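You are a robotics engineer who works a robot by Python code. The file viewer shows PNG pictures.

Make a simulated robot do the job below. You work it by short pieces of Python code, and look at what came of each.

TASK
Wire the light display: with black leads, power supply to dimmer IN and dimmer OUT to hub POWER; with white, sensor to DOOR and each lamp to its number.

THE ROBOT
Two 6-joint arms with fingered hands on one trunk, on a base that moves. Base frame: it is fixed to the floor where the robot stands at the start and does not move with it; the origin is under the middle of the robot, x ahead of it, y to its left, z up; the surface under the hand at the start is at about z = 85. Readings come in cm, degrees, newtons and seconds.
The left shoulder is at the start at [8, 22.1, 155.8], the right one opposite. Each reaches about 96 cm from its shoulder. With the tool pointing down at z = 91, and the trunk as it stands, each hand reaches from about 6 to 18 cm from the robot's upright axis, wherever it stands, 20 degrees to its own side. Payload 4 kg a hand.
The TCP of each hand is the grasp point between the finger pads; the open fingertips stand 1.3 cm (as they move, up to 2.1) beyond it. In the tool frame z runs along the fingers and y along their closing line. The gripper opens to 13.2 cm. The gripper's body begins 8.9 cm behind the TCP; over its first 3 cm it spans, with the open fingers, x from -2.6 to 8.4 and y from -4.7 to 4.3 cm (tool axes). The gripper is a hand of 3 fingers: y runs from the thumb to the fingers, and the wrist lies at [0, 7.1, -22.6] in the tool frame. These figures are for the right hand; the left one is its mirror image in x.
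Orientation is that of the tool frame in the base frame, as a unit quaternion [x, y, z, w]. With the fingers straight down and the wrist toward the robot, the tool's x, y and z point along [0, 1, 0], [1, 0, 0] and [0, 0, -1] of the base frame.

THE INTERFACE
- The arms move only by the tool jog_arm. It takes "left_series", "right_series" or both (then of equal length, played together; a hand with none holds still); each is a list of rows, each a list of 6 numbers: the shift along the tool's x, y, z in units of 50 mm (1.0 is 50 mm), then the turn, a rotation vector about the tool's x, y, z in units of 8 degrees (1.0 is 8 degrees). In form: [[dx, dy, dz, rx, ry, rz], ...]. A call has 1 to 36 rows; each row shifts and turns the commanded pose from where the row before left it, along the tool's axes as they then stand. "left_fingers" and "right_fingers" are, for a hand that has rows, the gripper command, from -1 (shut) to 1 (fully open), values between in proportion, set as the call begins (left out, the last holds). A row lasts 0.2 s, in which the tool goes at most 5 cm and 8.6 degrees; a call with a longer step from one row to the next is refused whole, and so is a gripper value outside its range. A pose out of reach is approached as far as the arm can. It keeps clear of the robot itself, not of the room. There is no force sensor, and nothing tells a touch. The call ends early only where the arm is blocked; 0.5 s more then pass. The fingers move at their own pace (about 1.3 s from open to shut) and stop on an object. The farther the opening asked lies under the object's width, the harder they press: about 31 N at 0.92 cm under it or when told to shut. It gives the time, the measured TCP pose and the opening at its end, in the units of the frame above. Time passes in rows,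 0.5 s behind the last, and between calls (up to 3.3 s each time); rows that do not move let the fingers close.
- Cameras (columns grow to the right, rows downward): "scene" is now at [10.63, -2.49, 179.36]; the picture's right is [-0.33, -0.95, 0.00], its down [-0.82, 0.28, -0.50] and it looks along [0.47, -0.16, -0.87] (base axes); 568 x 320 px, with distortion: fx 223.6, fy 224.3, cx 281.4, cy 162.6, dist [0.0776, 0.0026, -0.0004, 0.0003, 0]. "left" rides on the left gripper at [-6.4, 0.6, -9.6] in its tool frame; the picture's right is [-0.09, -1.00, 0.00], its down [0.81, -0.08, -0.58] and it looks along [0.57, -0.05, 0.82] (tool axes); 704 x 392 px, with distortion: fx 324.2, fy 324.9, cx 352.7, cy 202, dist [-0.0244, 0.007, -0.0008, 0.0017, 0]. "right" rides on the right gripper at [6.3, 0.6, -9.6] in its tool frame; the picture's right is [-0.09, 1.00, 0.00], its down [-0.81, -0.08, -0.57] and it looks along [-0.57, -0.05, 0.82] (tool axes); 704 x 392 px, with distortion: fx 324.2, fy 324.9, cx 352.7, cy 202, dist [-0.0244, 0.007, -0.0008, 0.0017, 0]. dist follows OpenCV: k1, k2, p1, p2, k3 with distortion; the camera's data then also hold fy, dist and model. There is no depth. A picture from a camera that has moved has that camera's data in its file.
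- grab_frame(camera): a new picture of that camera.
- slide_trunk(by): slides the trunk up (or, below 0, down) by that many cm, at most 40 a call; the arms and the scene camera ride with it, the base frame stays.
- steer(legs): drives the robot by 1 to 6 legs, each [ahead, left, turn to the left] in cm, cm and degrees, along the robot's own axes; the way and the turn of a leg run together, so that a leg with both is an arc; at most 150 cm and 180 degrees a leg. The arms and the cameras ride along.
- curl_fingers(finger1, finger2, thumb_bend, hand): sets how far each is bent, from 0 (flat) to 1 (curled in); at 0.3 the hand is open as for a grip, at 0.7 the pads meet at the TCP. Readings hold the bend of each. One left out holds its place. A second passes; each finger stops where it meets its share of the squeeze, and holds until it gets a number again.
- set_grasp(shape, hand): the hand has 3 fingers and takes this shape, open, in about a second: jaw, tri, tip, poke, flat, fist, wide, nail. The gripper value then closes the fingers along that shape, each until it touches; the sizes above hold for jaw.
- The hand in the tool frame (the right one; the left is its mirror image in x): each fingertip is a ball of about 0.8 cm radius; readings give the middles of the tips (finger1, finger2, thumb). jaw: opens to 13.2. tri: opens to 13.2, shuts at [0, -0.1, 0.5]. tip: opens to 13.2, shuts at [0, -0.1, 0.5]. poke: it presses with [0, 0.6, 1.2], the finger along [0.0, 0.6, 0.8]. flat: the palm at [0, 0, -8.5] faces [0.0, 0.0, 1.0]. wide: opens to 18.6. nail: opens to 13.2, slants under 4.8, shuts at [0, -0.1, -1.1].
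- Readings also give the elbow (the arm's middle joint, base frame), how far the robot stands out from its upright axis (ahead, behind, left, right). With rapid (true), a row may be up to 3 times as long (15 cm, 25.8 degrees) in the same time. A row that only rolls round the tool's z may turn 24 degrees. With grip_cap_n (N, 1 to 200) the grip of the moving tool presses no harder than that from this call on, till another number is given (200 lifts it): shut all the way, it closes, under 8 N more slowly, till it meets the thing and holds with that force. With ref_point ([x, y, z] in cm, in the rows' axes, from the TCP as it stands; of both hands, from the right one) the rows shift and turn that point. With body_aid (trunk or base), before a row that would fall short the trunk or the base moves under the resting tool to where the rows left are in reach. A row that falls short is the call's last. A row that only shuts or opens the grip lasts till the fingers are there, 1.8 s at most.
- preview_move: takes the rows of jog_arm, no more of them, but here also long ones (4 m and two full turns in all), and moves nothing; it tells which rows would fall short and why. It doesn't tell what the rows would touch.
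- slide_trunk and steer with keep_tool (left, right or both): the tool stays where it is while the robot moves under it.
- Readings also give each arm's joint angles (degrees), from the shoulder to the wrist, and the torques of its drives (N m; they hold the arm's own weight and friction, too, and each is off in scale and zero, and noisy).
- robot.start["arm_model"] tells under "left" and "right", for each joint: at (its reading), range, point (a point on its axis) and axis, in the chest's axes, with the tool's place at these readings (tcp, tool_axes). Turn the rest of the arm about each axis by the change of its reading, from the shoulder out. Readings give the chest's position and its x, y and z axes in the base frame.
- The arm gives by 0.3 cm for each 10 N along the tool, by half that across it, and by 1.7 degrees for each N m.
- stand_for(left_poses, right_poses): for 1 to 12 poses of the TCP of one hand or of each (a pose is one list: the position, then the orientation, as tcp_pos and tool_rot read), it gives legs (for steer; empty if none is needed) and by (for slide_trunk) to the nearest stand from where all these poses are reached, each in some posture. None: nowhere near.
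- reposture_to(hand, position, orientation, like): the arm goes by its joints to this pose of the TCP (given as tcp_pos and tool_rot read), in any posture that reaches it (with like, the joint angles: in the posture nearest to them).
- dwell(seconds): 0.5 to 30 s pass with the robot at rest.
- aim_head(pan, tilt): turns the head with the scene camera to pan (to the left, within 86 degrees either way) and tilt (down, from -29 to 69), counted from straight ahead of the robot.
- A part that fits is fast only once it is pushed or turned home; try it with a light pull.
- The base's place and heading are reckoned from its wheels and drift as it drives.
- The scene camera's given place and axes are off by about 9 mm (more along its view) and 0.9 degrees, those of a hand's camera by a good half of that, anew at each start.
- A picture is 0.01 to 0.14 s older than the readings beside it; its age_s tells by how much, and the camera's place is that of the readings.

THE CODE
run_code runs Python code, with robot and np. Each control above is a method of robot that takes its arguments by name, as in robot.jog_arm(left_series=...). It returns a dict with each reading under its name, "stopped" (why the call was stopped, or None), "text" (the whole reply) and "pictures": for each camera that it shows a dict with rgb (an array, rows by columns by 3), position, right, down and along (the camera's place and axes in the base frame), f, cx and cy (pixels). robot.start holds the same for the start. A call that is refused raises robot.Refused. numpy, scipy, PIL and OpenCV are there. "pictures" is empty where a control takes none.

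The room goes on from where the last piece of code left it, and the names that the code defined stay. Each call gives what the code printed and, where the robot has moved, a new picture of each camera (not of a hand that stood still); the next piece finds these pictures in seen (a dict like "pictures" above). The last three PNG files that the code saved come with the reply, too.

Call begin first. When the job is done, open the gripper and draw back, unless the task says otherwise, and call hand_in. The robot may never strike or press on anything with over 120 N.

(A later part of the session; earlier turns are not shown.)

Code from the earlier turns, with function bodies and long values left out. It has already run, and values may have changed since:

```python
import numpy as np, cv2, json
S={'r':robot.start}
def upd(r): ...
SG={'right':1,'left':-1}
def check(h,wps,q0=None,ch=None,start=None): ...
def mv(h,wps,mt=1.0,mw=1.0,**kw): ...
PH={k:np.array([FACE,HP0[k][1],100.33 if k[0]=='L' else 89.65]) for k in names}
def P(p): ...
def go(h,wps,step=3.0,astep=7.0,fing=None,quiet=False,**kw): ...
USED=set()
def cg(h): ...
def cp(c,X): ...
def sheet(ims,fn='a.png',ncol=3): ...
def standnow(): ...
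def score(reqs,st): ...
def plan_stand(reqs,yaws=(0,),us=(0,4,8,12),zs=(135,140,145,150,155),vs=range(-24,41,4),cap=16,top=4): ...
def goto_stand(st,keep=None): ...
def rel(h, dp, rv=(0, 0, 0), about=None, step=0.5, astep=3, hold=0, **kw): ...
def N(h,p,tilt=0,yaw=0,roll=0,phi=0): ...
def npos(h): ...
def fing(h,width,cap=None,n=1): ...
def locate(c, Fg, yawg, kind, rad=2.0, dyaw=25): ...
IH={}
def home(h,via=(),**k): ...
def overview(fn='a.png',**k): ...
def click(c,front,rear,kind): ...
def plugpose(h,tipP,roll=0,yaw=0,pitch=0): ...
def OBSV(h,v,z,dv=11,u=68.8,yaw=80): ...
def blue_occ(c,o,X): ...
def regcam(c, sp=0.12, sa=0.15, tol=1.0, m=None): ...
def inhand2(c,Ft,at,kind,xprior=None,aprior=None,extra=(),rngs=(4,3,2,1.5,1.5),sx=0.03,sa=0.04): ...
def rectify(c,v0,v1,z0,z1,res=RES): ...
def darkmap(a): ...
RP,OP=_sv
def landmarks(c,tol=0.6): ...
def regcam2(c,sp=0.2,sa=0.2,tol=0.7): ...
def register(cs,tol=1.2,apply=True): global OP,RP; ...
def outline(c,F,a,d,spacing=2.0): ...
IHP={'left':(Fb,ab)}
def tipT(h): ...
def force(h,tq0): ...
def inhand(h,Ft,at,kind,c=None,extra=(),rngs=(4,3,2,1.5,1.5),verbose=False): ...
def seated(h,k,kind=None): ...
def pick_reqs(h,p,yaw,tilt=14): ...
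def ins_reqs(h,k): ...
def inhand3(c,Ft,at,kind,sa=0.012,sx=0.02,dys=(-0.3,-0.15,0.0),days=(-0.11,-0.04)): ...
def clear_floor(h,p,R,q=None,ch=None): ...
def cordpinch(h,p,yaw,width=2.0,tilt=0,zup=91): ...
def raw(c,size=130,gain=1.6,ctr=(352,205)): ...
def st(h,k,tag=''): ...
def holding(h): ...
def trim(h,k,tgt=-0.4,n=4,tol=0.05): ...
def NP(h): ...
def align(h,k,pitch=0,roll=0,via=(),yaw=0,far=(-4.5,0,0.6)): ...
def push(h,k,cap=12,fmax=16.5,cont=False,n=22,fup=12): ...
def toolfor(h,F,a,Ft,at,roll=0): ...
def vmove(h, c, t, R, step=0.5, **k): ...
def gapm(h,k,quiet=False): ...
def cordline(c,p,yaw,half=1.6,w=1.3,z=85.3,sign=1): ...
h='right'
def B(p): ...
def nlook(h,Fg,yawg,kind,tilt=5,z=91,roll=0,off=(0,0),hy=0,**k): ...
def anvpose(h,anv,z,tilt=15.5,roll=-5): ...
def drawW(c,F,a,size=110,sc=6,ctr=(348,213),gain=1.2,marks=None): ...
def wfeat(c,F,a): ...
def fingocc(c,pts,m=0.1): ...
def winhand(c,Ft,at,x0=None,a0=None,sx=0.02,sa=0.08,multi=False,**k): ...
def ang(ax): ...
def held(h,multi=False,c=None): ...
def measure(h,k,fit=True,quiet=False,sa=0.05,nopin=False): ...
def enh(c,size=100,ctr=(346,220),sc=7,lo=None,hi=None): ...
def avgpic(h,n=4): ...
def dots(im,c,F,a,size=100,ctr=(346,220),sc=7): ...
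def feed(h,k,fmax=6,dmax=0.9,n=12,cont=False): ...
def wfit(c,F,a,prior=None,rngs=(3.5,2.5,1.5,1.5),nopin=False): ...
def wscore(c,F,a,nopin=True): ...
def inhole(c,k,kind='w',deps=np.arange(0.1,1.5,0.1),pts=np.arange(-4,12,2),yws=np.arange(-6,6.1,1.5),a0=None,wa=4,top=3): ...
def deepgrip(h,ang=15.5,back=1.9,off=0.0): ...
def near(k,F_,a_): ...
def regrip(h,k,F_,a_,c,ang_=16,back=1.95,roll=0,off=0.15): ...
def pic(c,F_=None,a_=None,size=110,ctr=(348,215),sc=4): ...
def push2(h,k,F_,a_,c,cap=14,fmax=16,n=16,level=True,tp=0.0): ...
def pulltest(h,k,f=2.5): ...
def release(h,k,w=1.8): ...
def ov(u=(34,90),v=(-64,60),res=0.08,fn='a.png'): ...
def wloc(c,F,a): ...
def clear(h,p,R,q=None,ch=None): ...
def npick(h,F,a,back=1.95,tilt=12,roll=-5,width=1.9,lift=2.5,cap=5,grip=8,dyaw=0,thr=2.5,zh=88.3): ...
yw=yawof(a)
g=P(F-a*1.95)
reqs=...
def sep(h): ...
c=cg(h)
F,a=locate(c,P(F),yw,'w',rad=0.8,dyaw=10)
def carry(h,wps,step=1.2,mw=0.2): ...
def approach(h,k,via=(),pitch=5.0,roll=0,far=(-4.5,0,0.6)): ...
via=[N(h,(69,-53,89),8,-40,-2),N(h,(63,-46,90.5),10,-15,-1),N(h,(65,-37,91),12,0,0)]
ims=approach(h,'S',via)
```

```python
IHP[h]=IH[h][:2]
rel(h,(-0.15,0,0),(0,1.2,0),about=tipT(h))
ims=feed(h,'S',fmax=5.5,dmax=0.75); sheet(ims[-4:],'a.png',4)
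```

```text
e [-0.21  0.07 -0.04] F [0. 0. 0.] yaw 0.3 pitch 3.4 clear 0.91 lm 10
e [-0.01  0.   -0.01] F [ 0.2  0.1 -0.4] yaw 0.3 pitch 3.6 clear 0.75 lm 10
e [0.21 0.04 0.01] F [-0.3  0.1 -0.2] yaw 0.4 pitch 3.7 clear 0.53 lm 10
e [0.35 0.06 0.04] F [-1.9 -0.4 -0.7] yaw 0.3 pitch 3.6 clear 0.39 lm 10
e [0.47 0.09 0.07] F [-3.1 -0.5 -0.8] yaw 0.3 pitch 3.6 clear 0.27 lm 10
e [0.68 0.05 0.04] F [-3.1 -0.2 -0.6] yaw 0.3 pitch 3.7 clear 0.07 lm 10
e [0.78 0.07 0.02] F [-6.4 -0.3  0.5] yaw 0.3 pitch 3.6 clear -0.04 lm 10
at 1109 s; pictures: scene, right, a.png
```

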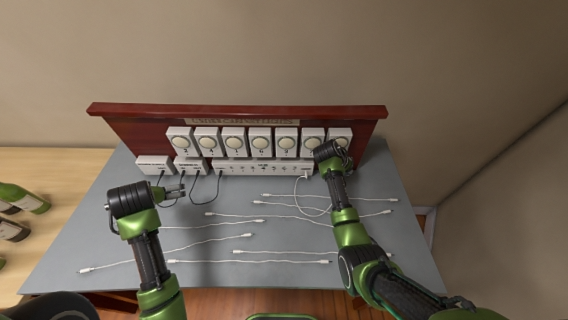

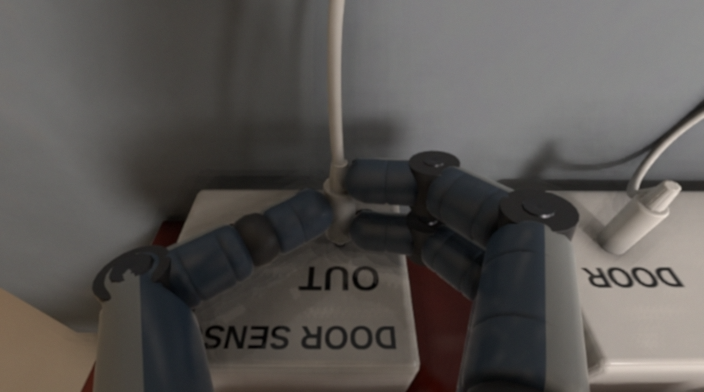

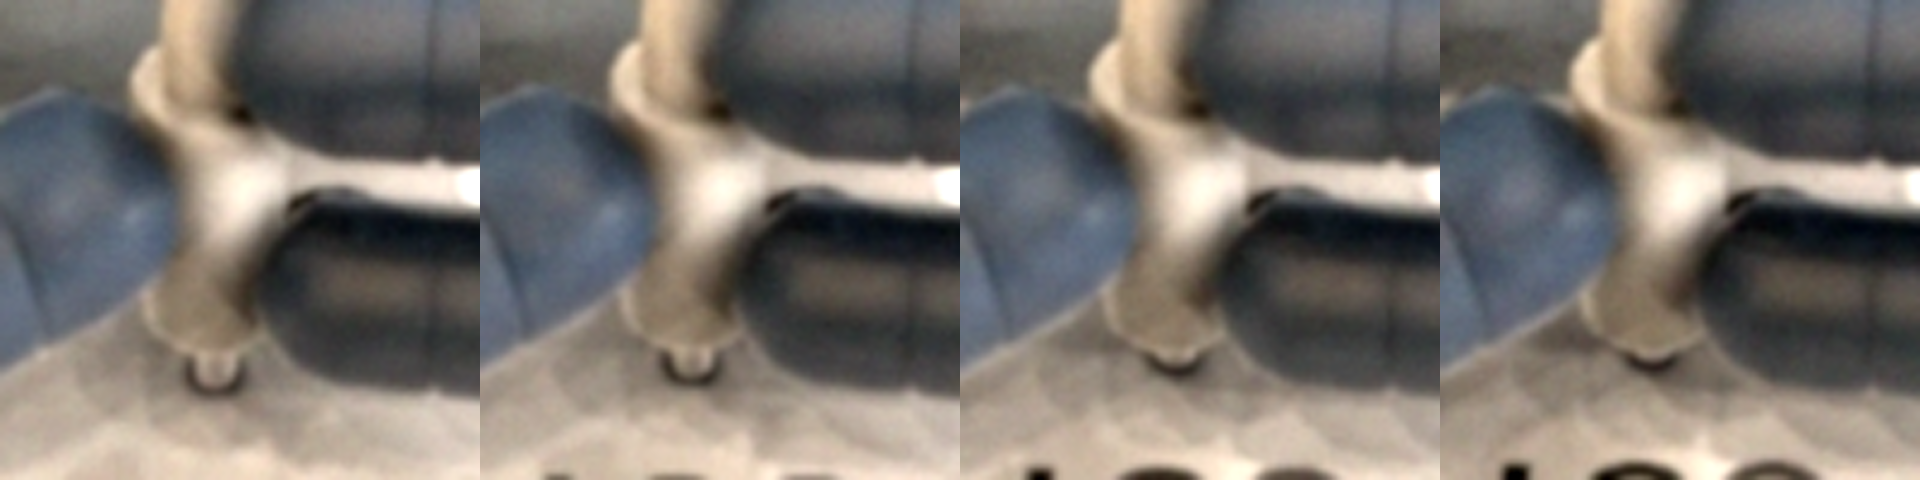

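```python
def hang(h,k,w=1.8):
    rel(h,(max(-0.3,S['f'][0]*0.04),0,0)); dep=S['e'][0]; fing(h,w)
    c=regcam2(cg(h)); F_,a_=inhole(c,k,deps=np.arange(max(0.1,dep-0.4),dep+0.25,0.1),pts=np.arange(0,11,2),yws=np.arange(-4.5,4.6,1.5)); return F_,a_,c
F_,a_,c=hang(h,'S'); ims=[pic(c,F_,a_)]
if S['fit'][0][0]>35:
    F_,a_,c=regrip(h,'S',F_,a_,c,ang_=16,back=2.05,off=0.15,roll=12); ims.append(pic(c,F_,a_))
sheet(ims,'a.png',2)
```

```text
inhole gap 0.64 yaw -0.0 pitch 5.0 [(58, 96)] [6, 15, 10, 5, 15, 0, 0, 3, 4] Ft [-1.9  -0.28 -0.44] [-0.99 -0.1   0.14] lm 9
inhole gap 0.64 yaw 0.4 pitch 5.8 [(60, 87)] [13, 16, 2, 8, 13, 0, 0, 4, 4] Ft [-2.02 -0.1  -0.45] [-0.96 -0.09  0.26] lm 10
inhole gap 0.61 yaw 0.1 pitch 4.4 [(43, 62)] [13, 12, 6, 5, 6, 0, 0, 1, 0] Ft [-2.03 -0.08 -0.43] [-0.96 -0.09  0.28] lm 9
[[1.15, 1.11, -1.07], [-1.16, 1.21, -1.12], [0.01, -1.2, -1.19]]
at 1115 s; pictures: scene, right, a.png
```

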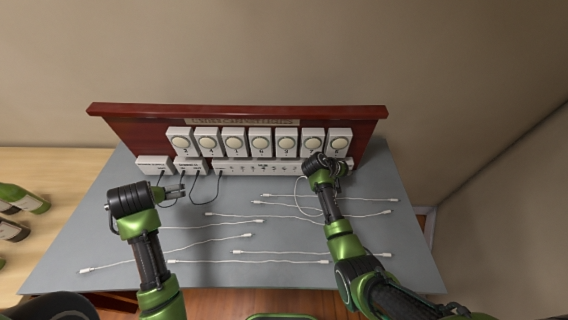

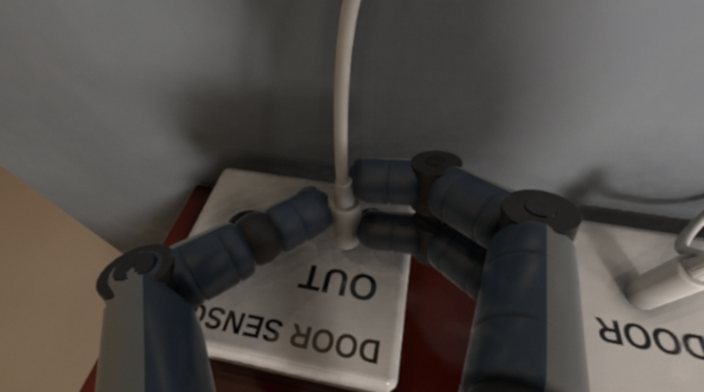

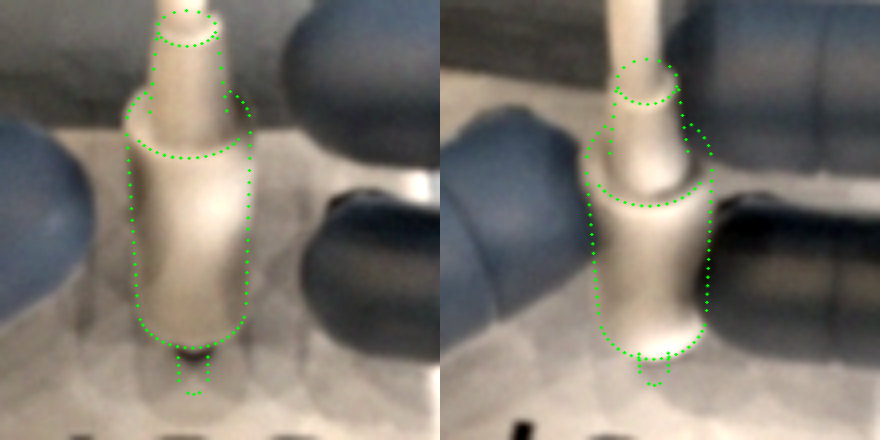

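```python
ok,F_,a_,c=push2(h,'S',F_,a_,c,tp=0.7); ims=[pic(c,F_,a_)]
if ok or S['gap']<0.2:
    if pulltest(h,'S'):
        rel(h,(0.4,0,0)); S['f']=force(h,S['tq0']); ims+=release(h,'S')
sheet(ims,'a.png',3)
```

```text
gap 0.57 off [ 0.03 -0.01] yaw 0.1 pitch 0.5 F [0. 0. 0.] clear 0.86 lm 9
gap 0.47 off [ 0.01 -0.01] yaw 0.2 pitch 0.6 F [-2.2  0.2 -0.6] clear 0.77 lm 9
gap 0.31 off [-0.01 -0.04] yaw 0.2 pitch 0.5 F [-5.1  0.9 -0.2] clear 0.60 lm 9
gap 0.22 off [ 0.   -0.08] yaw 0.2 pitch 0.4 F [-7.5  0.8 -0.1] clear 0.49 lm 9
gap -0.16 off [-0.03 -0.04] yaw 0.3 pitch 0.5 F [-5.4  1.2 -1.5] clear 0.11 lm 9
gap -0.21 off [-0.04 -0.07] yaw 0.3 pitch 0.4 F [-9.7  1.6 -2.1] clear 0.06 lm 8
gap -0.24 off [-0.04 -0.1 ] yaw 0.3 pitch 0.3 F [-12.6  -0.3  -2. ] clear 0.00 lm 8
inhole gap -0.09 yaw -0.2 pitch -0.4 [(35, 66)] [5, 11, 11, 3, 4, 0, 0, 0, 1] Ft [-1.91 -0.06 -0.58] [-0.95 -0.09  0.3 ] lm 8
HOME
pull: gap -0.14 F [ 2.7 -1.3 -3.3]
inhole gap 0.04 yaw -0.3 pitch -1.4 [(62, 92)] [5, 11, 11, 7, 21, 0, 0, 3, 4] Ft [-1.6  -0.05 -0.47] [-0.94 -0.08  0.32] lm 8
inhole gap -0.04 yaw -0.4 pitch -0.4 [(60, 79)] [11, 14, 10, 9, 7, 0, 0, 3, 6] Ft [-1.81  0.32  1.85] [-0.95 -0.08  0.3 ] lm 7
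at 1127 s; pictures: scene, right, a.png
```

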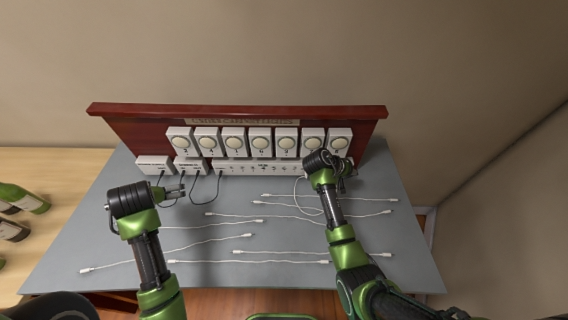

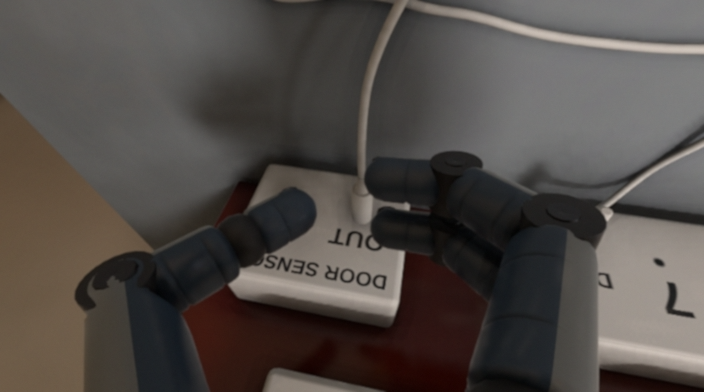

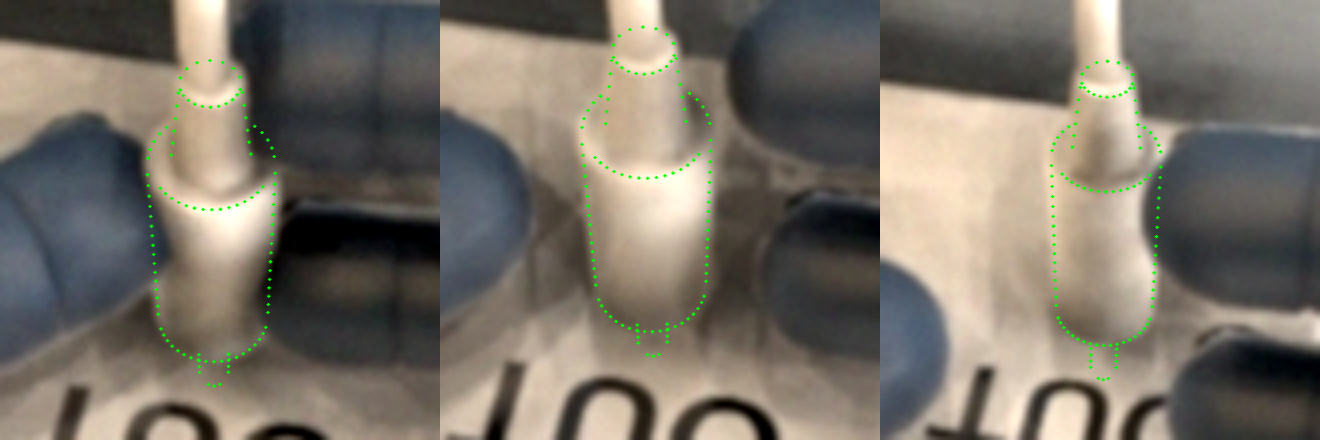

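```python
rel(h,(-6,0,8),step=2.5)
upd(robot.slide_trunk(by=6))
def park(h,dv=14,z=112): home(h,dv=dv,z=z)
park('right',dv=16); park('left',dv=22)
ov(u=(34,84),v=(-64,60),res=0.07)
```

```text
at 1134 s; pictures: scene, right, left, a.png
```

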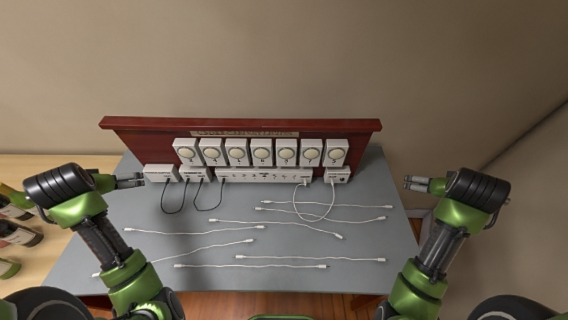

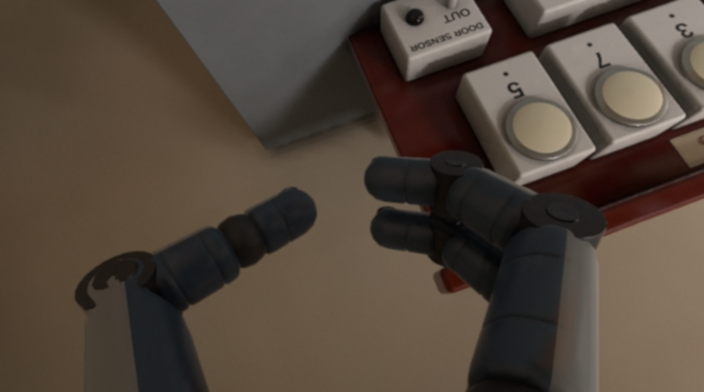

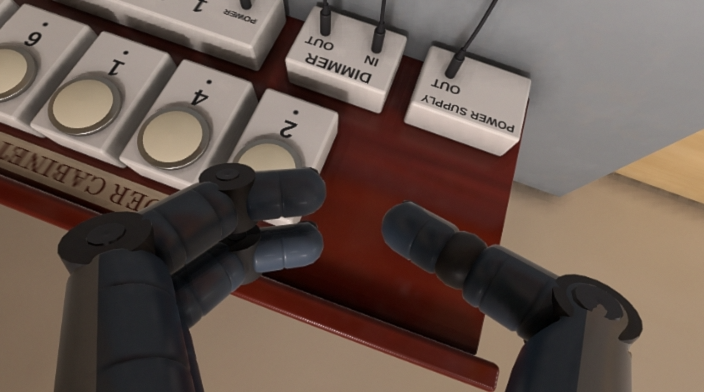

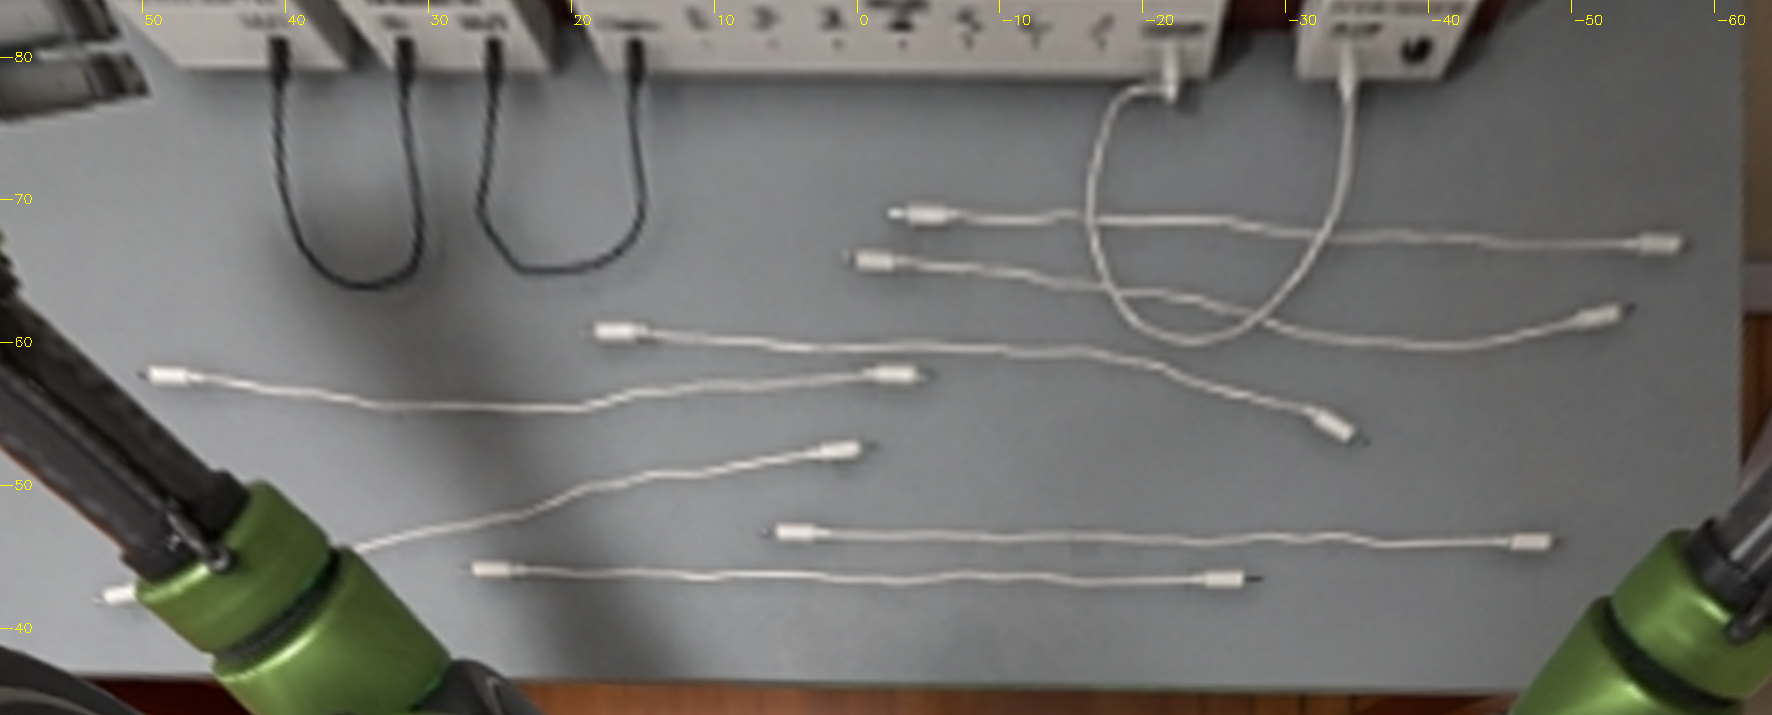

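```python
def preq(h,p,yaw): return [(h,N(h,(p[0],p[1],86),7,yaw,-1.5)),(h,N(h,(p[0],p[1],91),7,yaw))]
def ireq(h,k):
    _,v,z=PH[k]; return [(h,N(h,(76.3,v,z+0.2),16,5*SG[h],8)),(h,N(h,(75.5,v,z+0.4),12,5*SG[h],4)),(h,N(h,(70,v,z+4),18,5*SG[h],8))]
h='right'
stn=plan_stand(preq(h,(68.9,-5.5),90)+preq(h,(65.7,-1.5),90)+ireq(h,'H7')+ireq(h,'H6'),us=(6,9,12),zs=(142,145,148,151),vs=range(-12,8,3))
```

```text
now [ 11.19 -11.12 147.27  -0.01] 12 [(16, (12, -6, 151, 0)), (17, (12, -3, 148, 0)), (18, (9, -3, 148, 0)), (17, (9, -3, 145, 0))]
at 1134 s; pictures: none, as the robot has not moved
```

```python
park('right',dv=4,z=108)
goto_stand((10,-3,147,0)); register([cg('right')],tol=1.5)
w=N(h,(62,-14,97),10,50); mv(h,[w],quiet=True)
F,a,c=nlook(h,(68.9,-3.6),90,'w',tilt=7,rad=1.5,dyaw=10)
sheet([pic(c,F,a,ctr=tuple(cp(c,F-a)[0].astype(int)),size=90,sc=5)],'a.png',1)
```

```text
stand [ 10.07  -3.38 147.32   0.01] [52.1, 29.0, 54.3, 36.3]
register n [32] d [ 0.12 -0.31 -0.14  0.15] rms 0.11
fit inliers [(59, 95)] bias [0.02] 
located [68.92 -2.63 85.67] yaw 89.9 score 0.22
at 1142 s; pictures: scene, right, left, a.png
```

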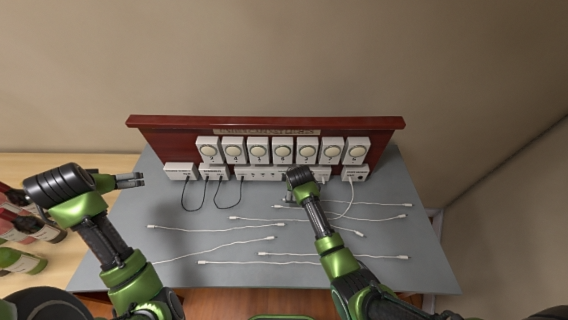

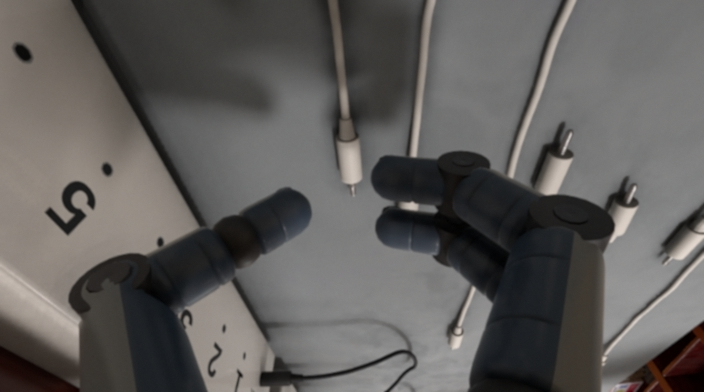

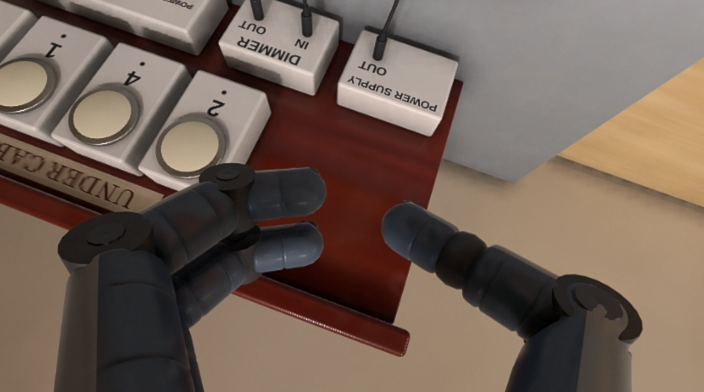

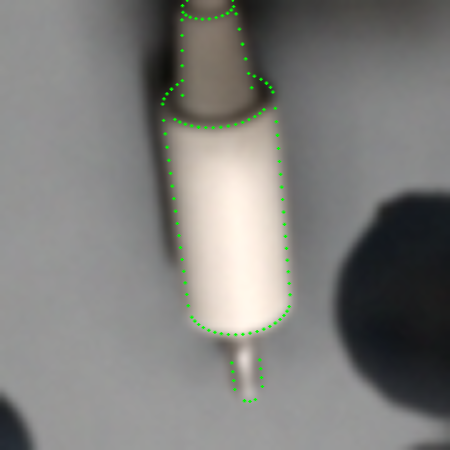

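```python
F,a,c=nlook(h,(65.7,0.8),90,'w',tilt=7,rad=1.2,dyaw=10)
ims=npick(h,F,a,tilt=7,roll=-1.5,dyaw=3,lift=2.0,thr=3.5,width=1.8); sheet(ims,'a.png',3); print(sep(h))
```

```text
fit inliers [(59, 103)] bias [-0.04] 
located [65.76  0.94 85.67] yaw 88.2 score 0.23
touch 6 [65.69 -1.07 86.1 ] 4.7
pre [-1.91 -0.16 -0.46] [-0.99 -0.07  0.12] lifted [-1.9  -0.14 -0.4 ] [-0.99 -0.05  0.15] [(48, 69)] [11, 15, 6, 3, 5, 4, 0, 2, 2] [[1.24, 1.0, -1.07], [-1.18, 1.13, -1.06], [0.0, -1.06, -1.29]]
2.125
at 1152 s; pictures: scene, right, a.png
```

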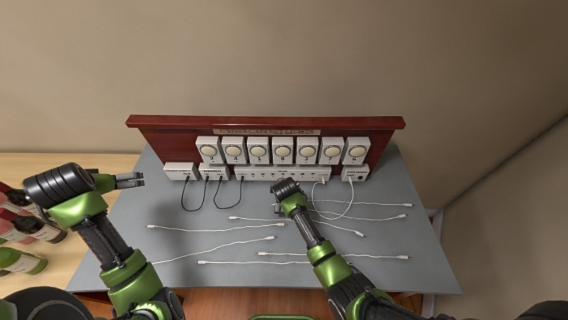

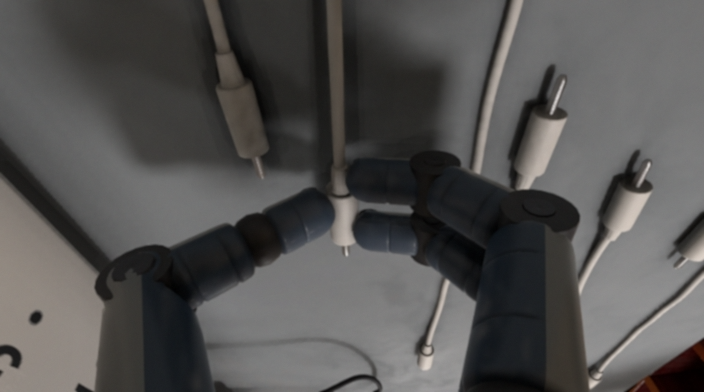

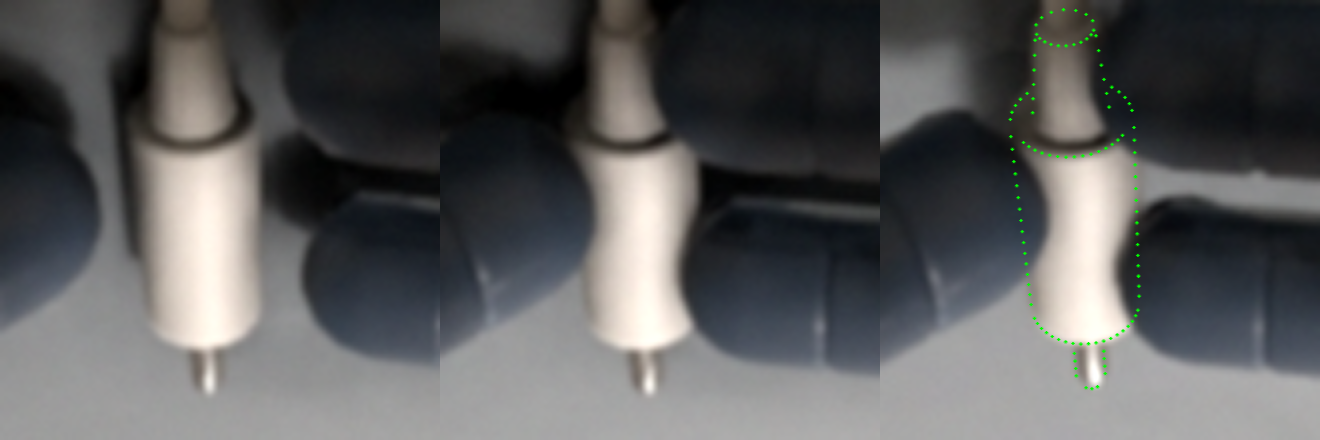

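```python
via=[N(h,(58,-1,89.5),8,75,0),N(h,(52,-6,90.5),10,45,0),N(h,(56,-12,91),12,15,2),N(h,(65,-15,91.5),12,5,4)]
ims=approach(h,'H7',via,pitch=4,roll=4,far=(-4.5,0,1.2)); sheet(ims,'a.png',2)
```

```text
sep [2.12, 2.12, 2.12, 2.12, 2.12, 2.12]
tip-hole [-1.78 -0.01  0.36] yaw 0.5 pitch 3.6 Ft [-1.89 -0.11 -0.35] [-0.99 -0.05  0.16] [(43, 59)] [3, 15, 8, 1, 8, 0, 0, 5, 3] lm 9 rms 0.13
tip-hole [-0.75  0.01  0.51] yaw -0.3 pitch 3.9 Ft [-1.89 -0.1  -0.34] [-0.99 -0.05  0.16] [(43, 65)] [3, 14, 8, 3, 5, 3, 3, 3, 1] lm 6 rms 0.17
clear 1.50 6
at 1165 s; pictures: scene, right, a.png
```

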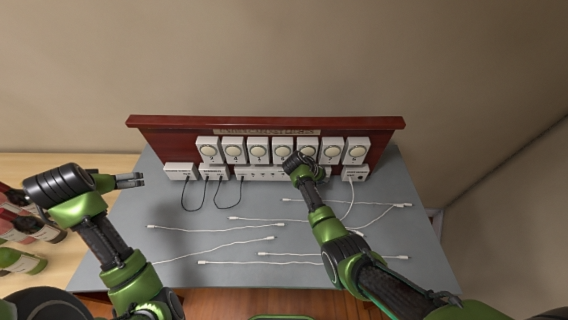

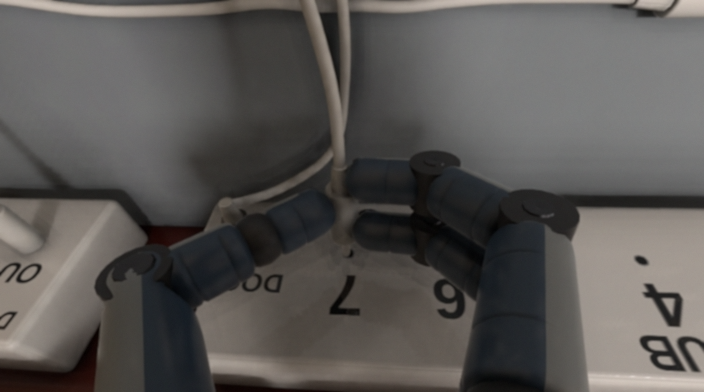

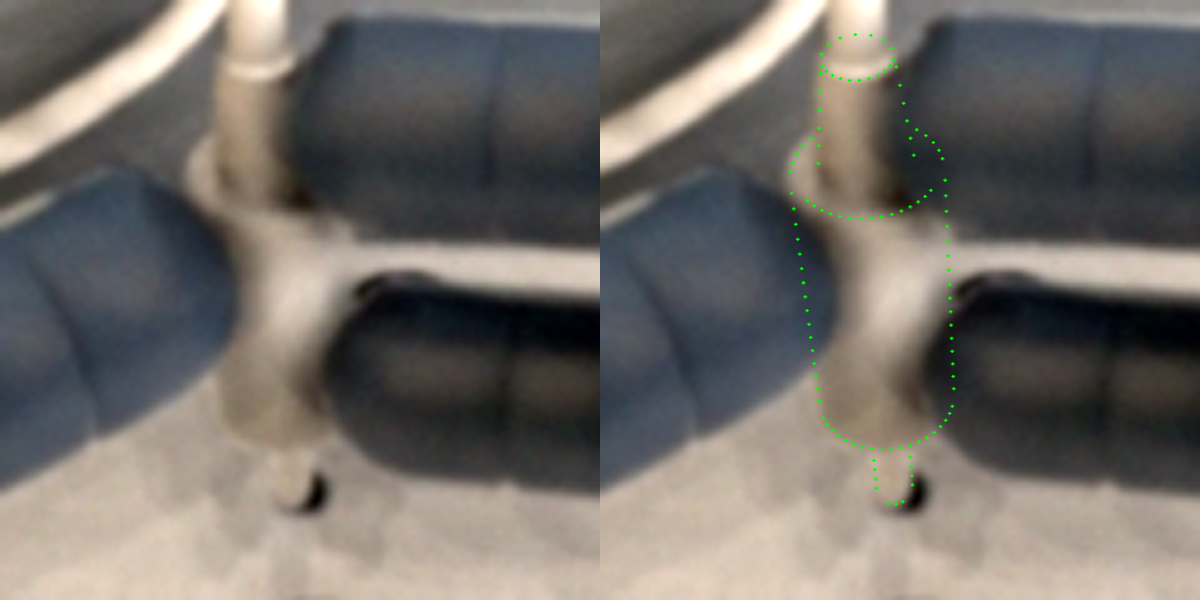

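```python
def finish(h,k,roll=8,ang_=16,off=0.15,back=2.05,w=1.8,fed=False):
    out=[]
    if not fed:
        IHP[h]=IH[h][:2]; ims=feed(h,k,fmax=5.5,dmax=0.7); out.append(cv2.resize(ims[-1],(440,440))); sheet(out,'a.png',4)
        if S['e'][0]<0.42 or not holding(h): print('STOP: shallow'); return False
    F_,a_,c=hang(h,k,w); out.append(pic(c,F_,a_)); sheet(out,'a.png',4)
    if S['fit'][0][0]<35 or S['gap']>1.15: print('STOP: hang'); return False
    F_,a_,c=regrip(h,k,F_,a_,c,ang_=ang_,back=back,off=off,roll=roll); out.append(pic(c,F_,a_)); sheet(out,'a.png',4); S['last']=(F_,a_,c)
    if sep(h)<2.0 or S['fit'][0][0]<25: print('STOP: regrip'); return False
    ok,F_,a_,c=push2(h,k,F_,a_,c,tp=0.7); out.append(pic(c,F_,a_)); sheet(out,'a.png',4); S['last']=(F_,a_,c)
    if not(ok or S['gap']<0.2): print('STOP: push'); return False
    if not pulltest(h,k): print('STOP: pull'); return False
    rel(h,(0.4,0,0)); S['f']=force(h,S['tq0']); out+=release(h,k,w); sheet(out,'a.png',3); print('DONE',k); return True
finish(h,'H7')
```

```text
e [-0.15  0.05 -0.05] F [0. 0. 0.] yaw -0.5 pitch 3.8 clear 1.12 lm 4
e [ 0.08 -0.02 -0.04] F [-0.5  0.7  0.2] yaw -0.4 pitch 3.7 clear 0.86 lm 3
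e [ 0.26 -0.01 -0.04] F [-1.9  1.4  0.2] yaw -0.4 pitch 3.7 clear 0.69 lm 3
e [ 0.45 -0.01 -0.03] F [-4.3  1.1 -0.1] yaw -0.2 pitch 3.7 clear 0.48 lm 2
e [ 0.65 -0.01  0.03] F [-4.1  1.2 -0.4] yaw -0.3 pitch 3.8 clear 0.31 lm 2
e [ 0.78 -0.    0.04] F [-6.4  1.   0.5] yaw -0.2 pitch 3.6 clear 0.14 lm 2
inhole gap 0.63 yaw -0.9 pitch 5.0 [(63, 93)] [10, 13, 10, 7, 17, 0, 0, 3, 3] Ft [-2.04 -0.23 -0.35] [-0.99 -0.06  0.14] lm 4
inhole gap 0.62 yaw -1.0 pitch 5.5 [(56, 93)] [14, 14, 1, 6, 14, 0, 0, 4, 3] Ft [-2.02 -0.12 -0.39] [-0.96 -0.1   0.26] lm 4
inhole gap 0.62 yaw 0.7 pitch 5.9 [(45, 61)] [14, 13, 6, 5, 6, 0, 0, 0, 1] Ft [-2.02 -0.11 -0.44] [-0.96 -0.07  0.26] lm 3
[[1.22, 0.98, -1.12], [-1.18, 1.12, -1.01], [0.05, -1.18, -1.26]]
gap 0.53 off [-0.03  0.05] yaw -0.2 pitch 0.8 F [0. 0. 0.] clear 0.61 lm 2
gap 0.38 off [-0.08  0.02] yaw -0.1 pitch 0.7 F [-3.2  1.5 -0. ] clear 0.45 lm 1
gap 0.32 off [-0.06  0.02] yaw -0.1 pitch 0.6 F [-4.9  0.5 -0.6] clear 0.38 lm 1
gap 0.04 off [-0.05  0.02] yaw -0.2 pitch 0.7 F [-4.6  0.8 -2.5] clear 0.11 lm 1
gap -0.19 off [-0.07 -0.03] yaw -0.1 pitch 0.7 F [-5.7  2.  -1. ] clear -0.13 lm 1
gap -0.23 off [-0.06 -0.1 ] yaw -0.1 pitch 0.7 F [-8.6  1.2 -1.1] clear -0.18 lm 1
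gap -0.31 off [-0.05 -0.13] yaw -0.1 pitch 0.6 F [-13.8   1.3  -0.7] clear -0.27 lm 1
inhole gap -0.06 yaw 0.0 pitch -0.1 [(40, 64)] [8, 8, 11, 3, 7, 0, 0, 2, 1] Ft [-1.82 -0.08 -0.64] [-0.96 -0.07  0.27] lm 1
HOME
pull: gap -0.16 F [ 5.7 -0.8 -2.8]
inhole gap -0.06 yaw 0.8 pitch -0.1 [(51, 89)] [2, 12, 11, 5, 14, 0, 0, 3, 4] Ft [-1.74  0.15 -0.58] [-0.96 -0.06  0.27] lm 1
inhole gap -0.07 yaw -0.1 pitch 0.2 [(48, 71)] [10, 14, 7, 6, 7, 0, 0, 2, 2] Ft [-1.8   0.45  1.74] [-0.96 -0.07  0.27] lm 4
DONE H7
at 1188 s; pictures: scene, right, a.png
```

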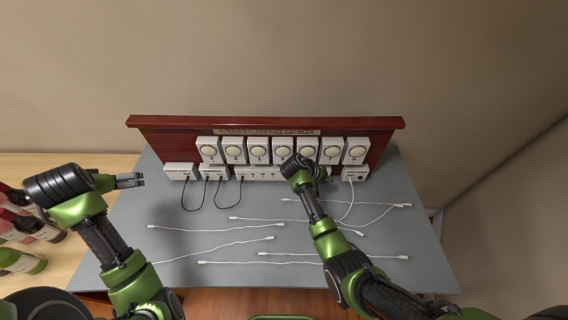

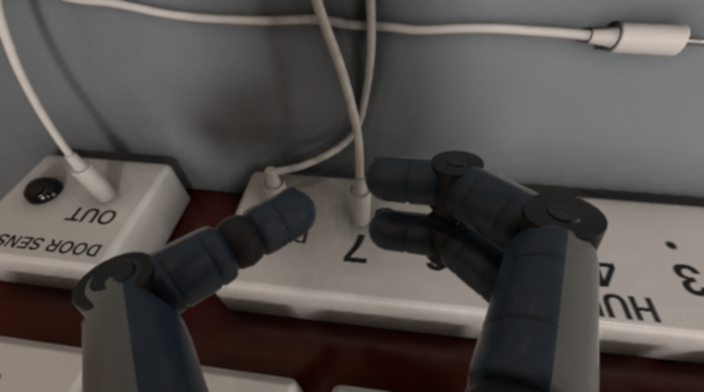

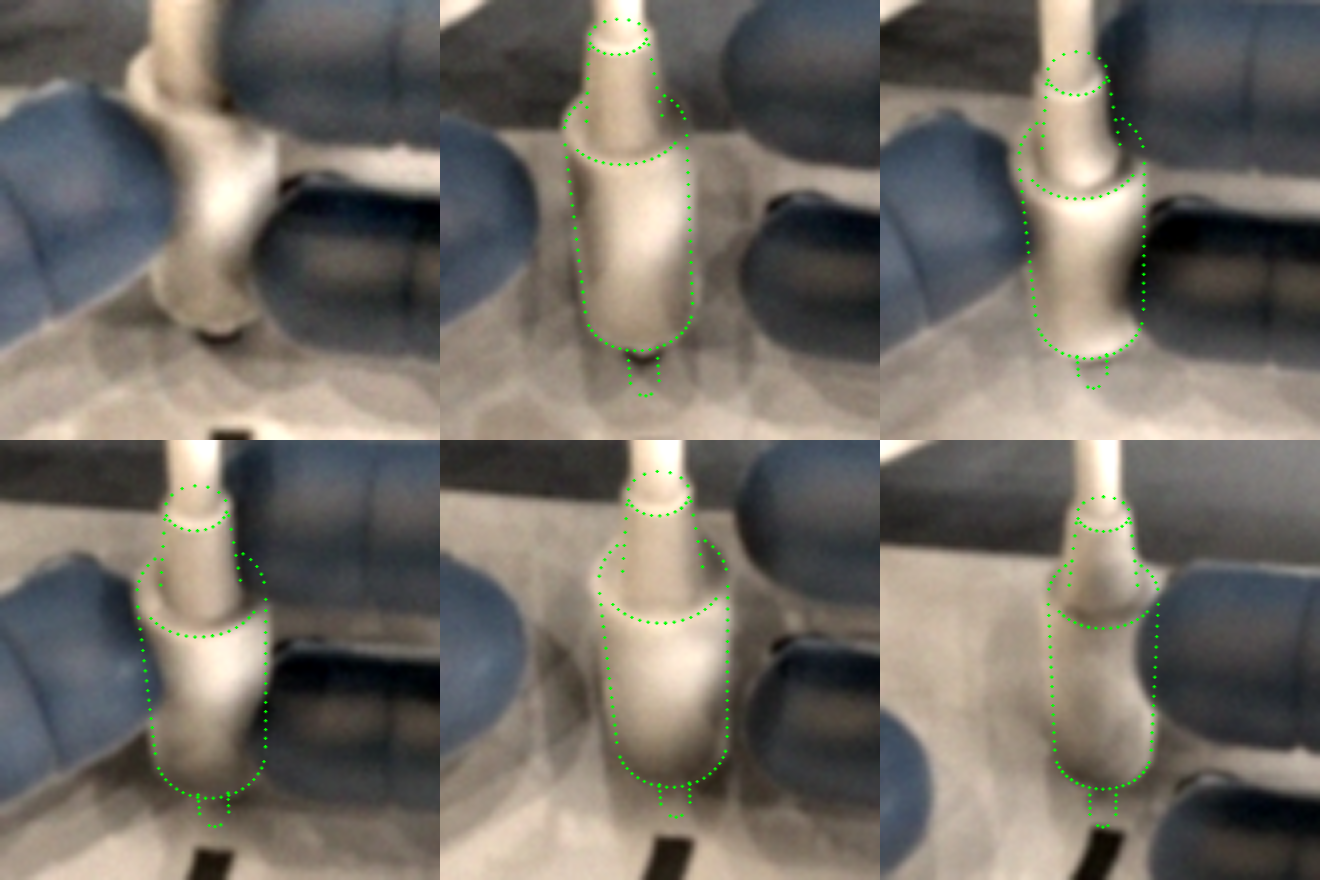

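```python
def release(h,k,w=1.8):
    rel(h,(max(-0.55,S['f'][0]*0.04),0,0)); fing(h,w); c=regcam2(cg(h)); F_,a_=inhole(c,k,deps=(1.1,1.2,1.3,1.4),pts=(-2,0,2),yws=(-1.5,0,1.5),wa=30); ims=[pic(c,F_,a_)]
    up=-(c['R'][:,2]@RP); rel(h,up*2.4+[0,0,0],step=0.7); USED.add(k); c=regcam2(cg(h)); F_,a_=inhole(c,k,deps=(1.1,1.2,1.3,1.4),pts=(-2,0,2),yws=(-1.5,0,1.5),wa=30)
    ce=cp(c,F_-a_*1.5)[0].astype(int); ims.append(pic(c,F_,a_,ctr=tuple(ce))); rel(h,(-4,0,2),step=1.5); return ims
rel(h,(-6,0,7),step=2.5); park('right',dv=14,z=110)
ov(u=(34,84),v=(-64,60),res=0.07)
```

```text
at 1193 s; pictures: scene, right, a.png
```

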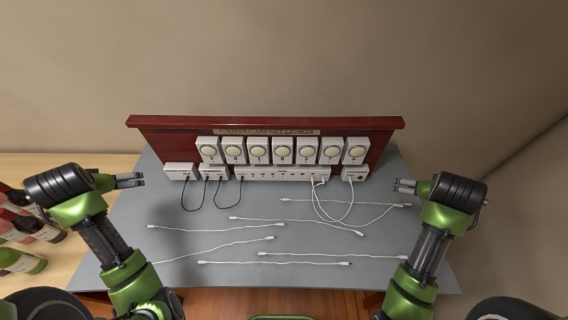

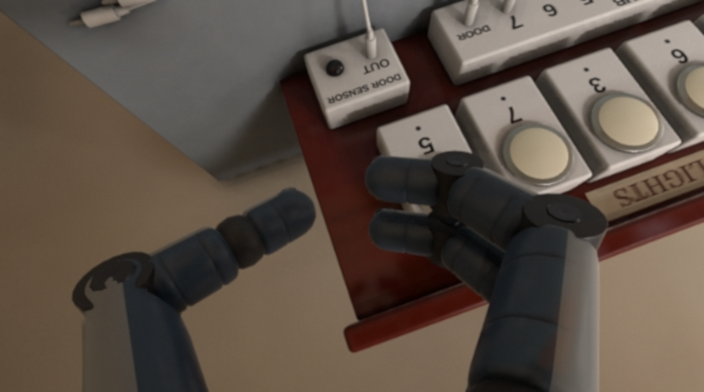

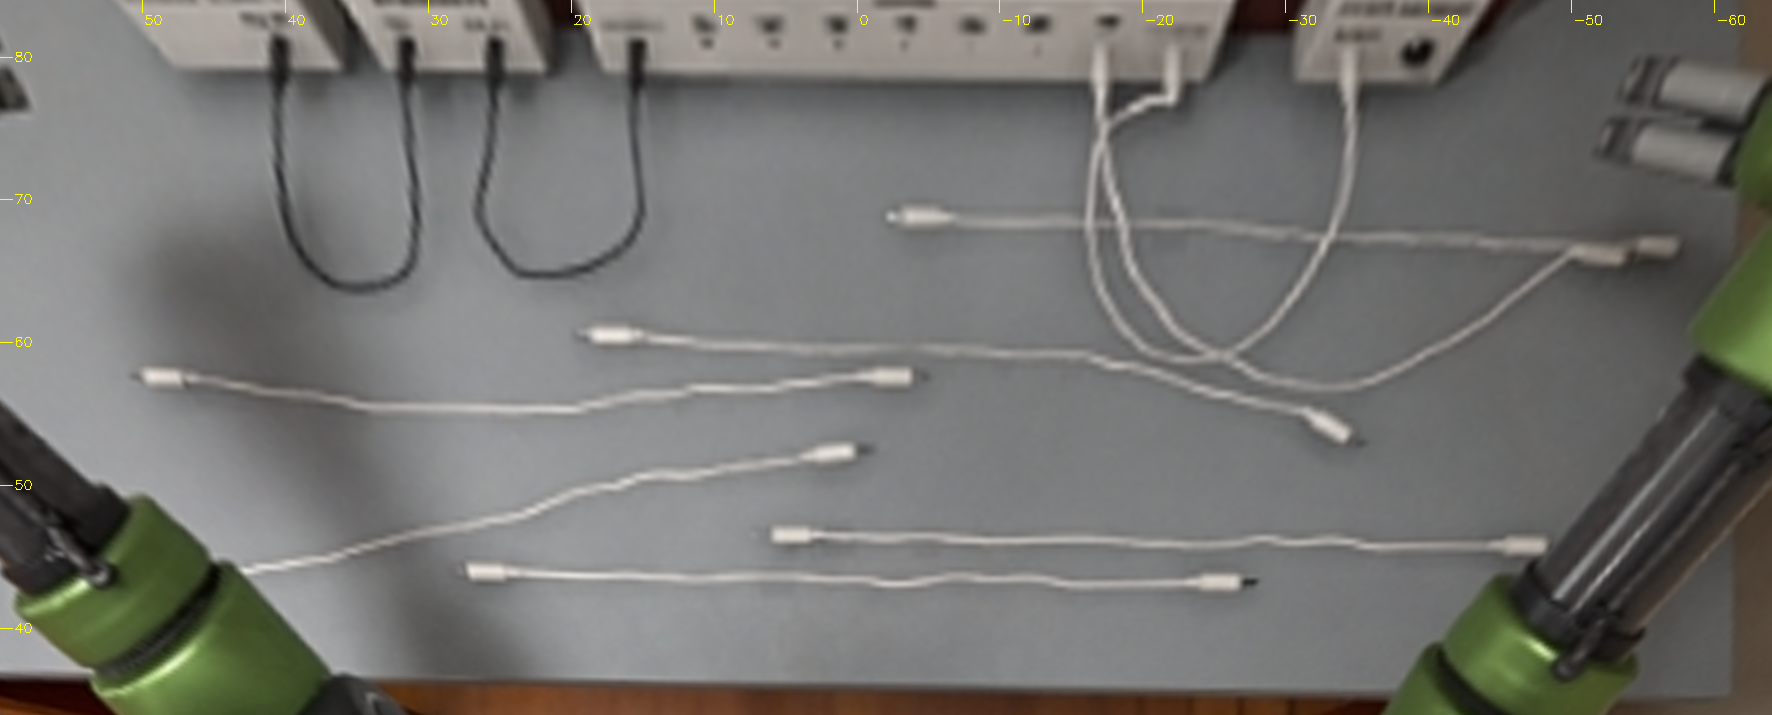

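```python
print(score(preq(h,(60.5,16.5),90)+ireq(h,'H6'),standnow()))
def getplug(h,p,yaw,pre=None,rad=1.5,dy=10,dyaw=3,**k):
    if pre: mv(h,pre,quiet=True)
    F,a,c=nlook(h,p,yaw,'w',tilt=7,rad=rad,dyaw=dy); S['look']=c
    if S['fit'][0][0]<35: print('STOP: locate'); sheet([pic(c,F,a,ctr=tuple(cp(c,F-a)[0].astype(int)),size=90,sc=5)],'a.png',1); return False
    kw=dict(tilt=7,roll=-1.5,dyaw=dyaw*SG[h],lift=2.0,thr=3.5,width=1.8); kw.update(k)
    ims=npick(h,F,a,**kw); sheet(ims,'a.png',3); print('sep %.2f'%sep(h)); return sep(h)>2.05
getplug(h,(60.5,18.6),88,pre=[N(h,(57,0,99),12,55)])
```

```text
18.51200682195278
fit inliers [(62, 100)] bias [-0.1] 
located [60.36 19.06 85.67] yaw 90.6 score 0.22
touch 4 [60.39 17.03 85.98] 4.3
pre [-1.83 -0.21 -0.5 ] [-0.99 -0.07  0.13] lifted [-1.84 -0.04 -0.54] [-0.99 -0.04  0.13] [(46, 67)] [12, 8, 4, 3, 11, 4, 1, 2, 1] [[1.25, 1.09, -1.05], [-1.27, 1.06, -1.11], [0.05, -1.1, -1.31]]
sep 2.18
at 1207 s; pictures: scene, right, a.png
```

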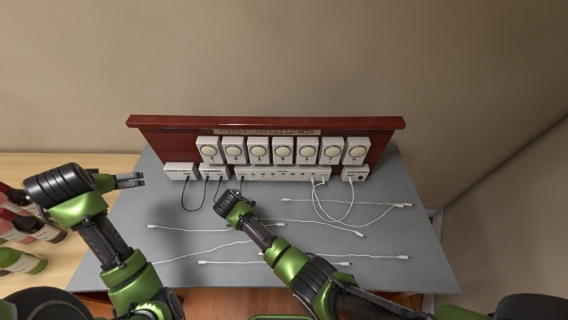

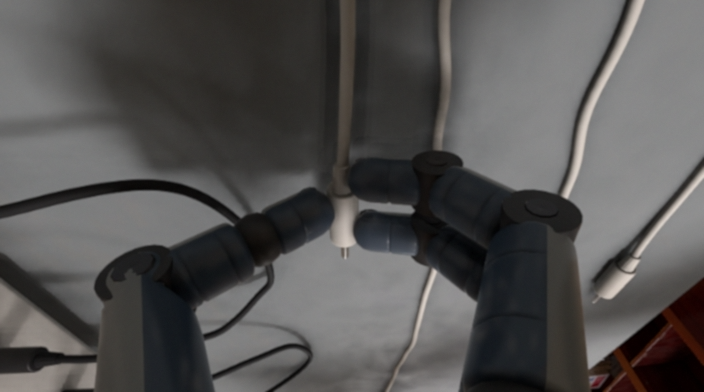

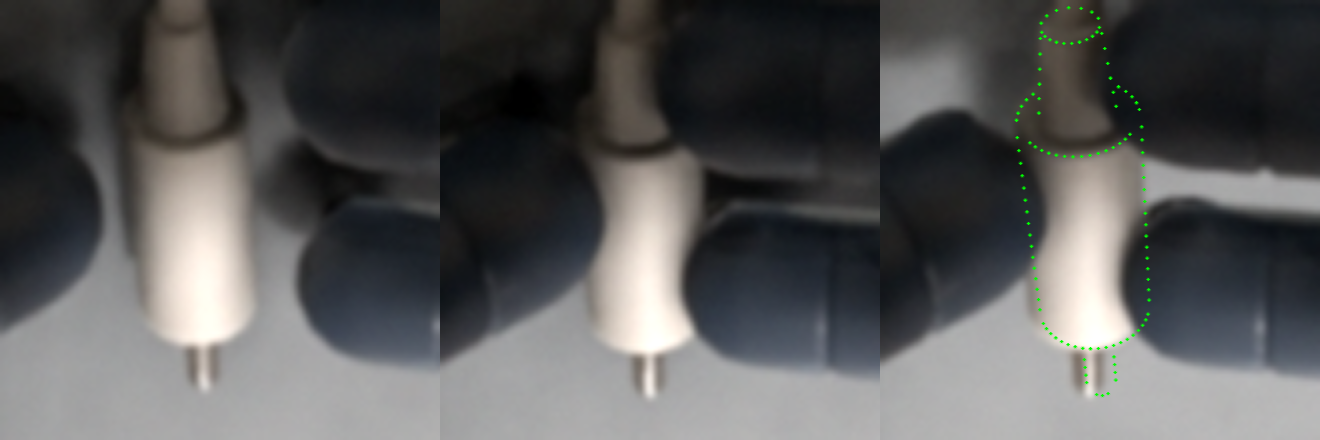

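```python
def approach(h,k,via=(),pitch=4.0,roll=4,far=(-4.5,0,1.0)):
    carry(h,list(via)+[plugpose(h,PH[k]+far,roll,0,pitch),plugpose(h,PH[k]+[-1.8,0,0.3],roll,0,pitch)])
    c=cg(h); Ft,at,_=IH[h]; Ft,at,_,_=winhand(c,Ft,at,x0=IHP[h][0],a0=IHP[h][1],multi=True,nopin=True,sa=0.05); IH[h]=(Ft,at,'w')
    e,ax,im,c,ih=measure(h,k,nopin=True); IH[h]=ih+('w',)
    if len(c['m'])<1: raise RuntimeError('no landmarks')
    y,p_=ang(ax); rel(h,(-0.7-e[0],-e[1],0.5-e[2]),(0,np.clip(p_-pitch,-3,3),np.clip(-y,-4,4)),about=tipT(h),step=0.4)
    e,ax,im,c,ih=measure(h,k); IH[h]=ih+('w',); Ft,at=ih; S['e']=e; print('clear %.2f'%clear(h,c['t'],c['R'])[1],S['lim'])
    sheet([pic(c,size=120,ctr=(348,215),sc=5),pic(c,c['t']+c['R']@Ft,c['R']@at,size=120,ctr=(348,215),sc=5)],'b.png',2)
    return S['fit'][0][0]>=32 and S['grp'][5]+S['grp'][6]>=3
via=[N(h,(59,10,95),8,75,0),N(h,(54,-2,98),12,45,0),N(h,(56,-9,96),12,15,2),N(h,(65,-11,92.5),12,5,4)]
ok=approach(h,'H6',via); print(ok)
```

```text
sep [2.18, 2.18, 2.18, 2.18, 2.18, 2.23]
tip-hole [-1.83 -0.25  0.21] yaw -1.4 pitch 2.7 Ft [-1.82 -0.12 -0.44] [-0.99 -0.06  0.16] [(46, 63)] [7, 14, 11, 2, 7, 0, 0, 3, 2] lm 5 rms 0.08
tip-hole [-0.78 -0.05  0.55] yaw -0.3 pitch 4.2 Ft [-1.82 -0.11 -0.44] [-0.99 -0.06  0.16] [(46, 66)] [4, 12, 11, 1, 7, 4, 2, 3, 2] lm 4 rms 0.05
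clear 1.09 7
True
at 1223 s; pictures: scene, right, b.png
```

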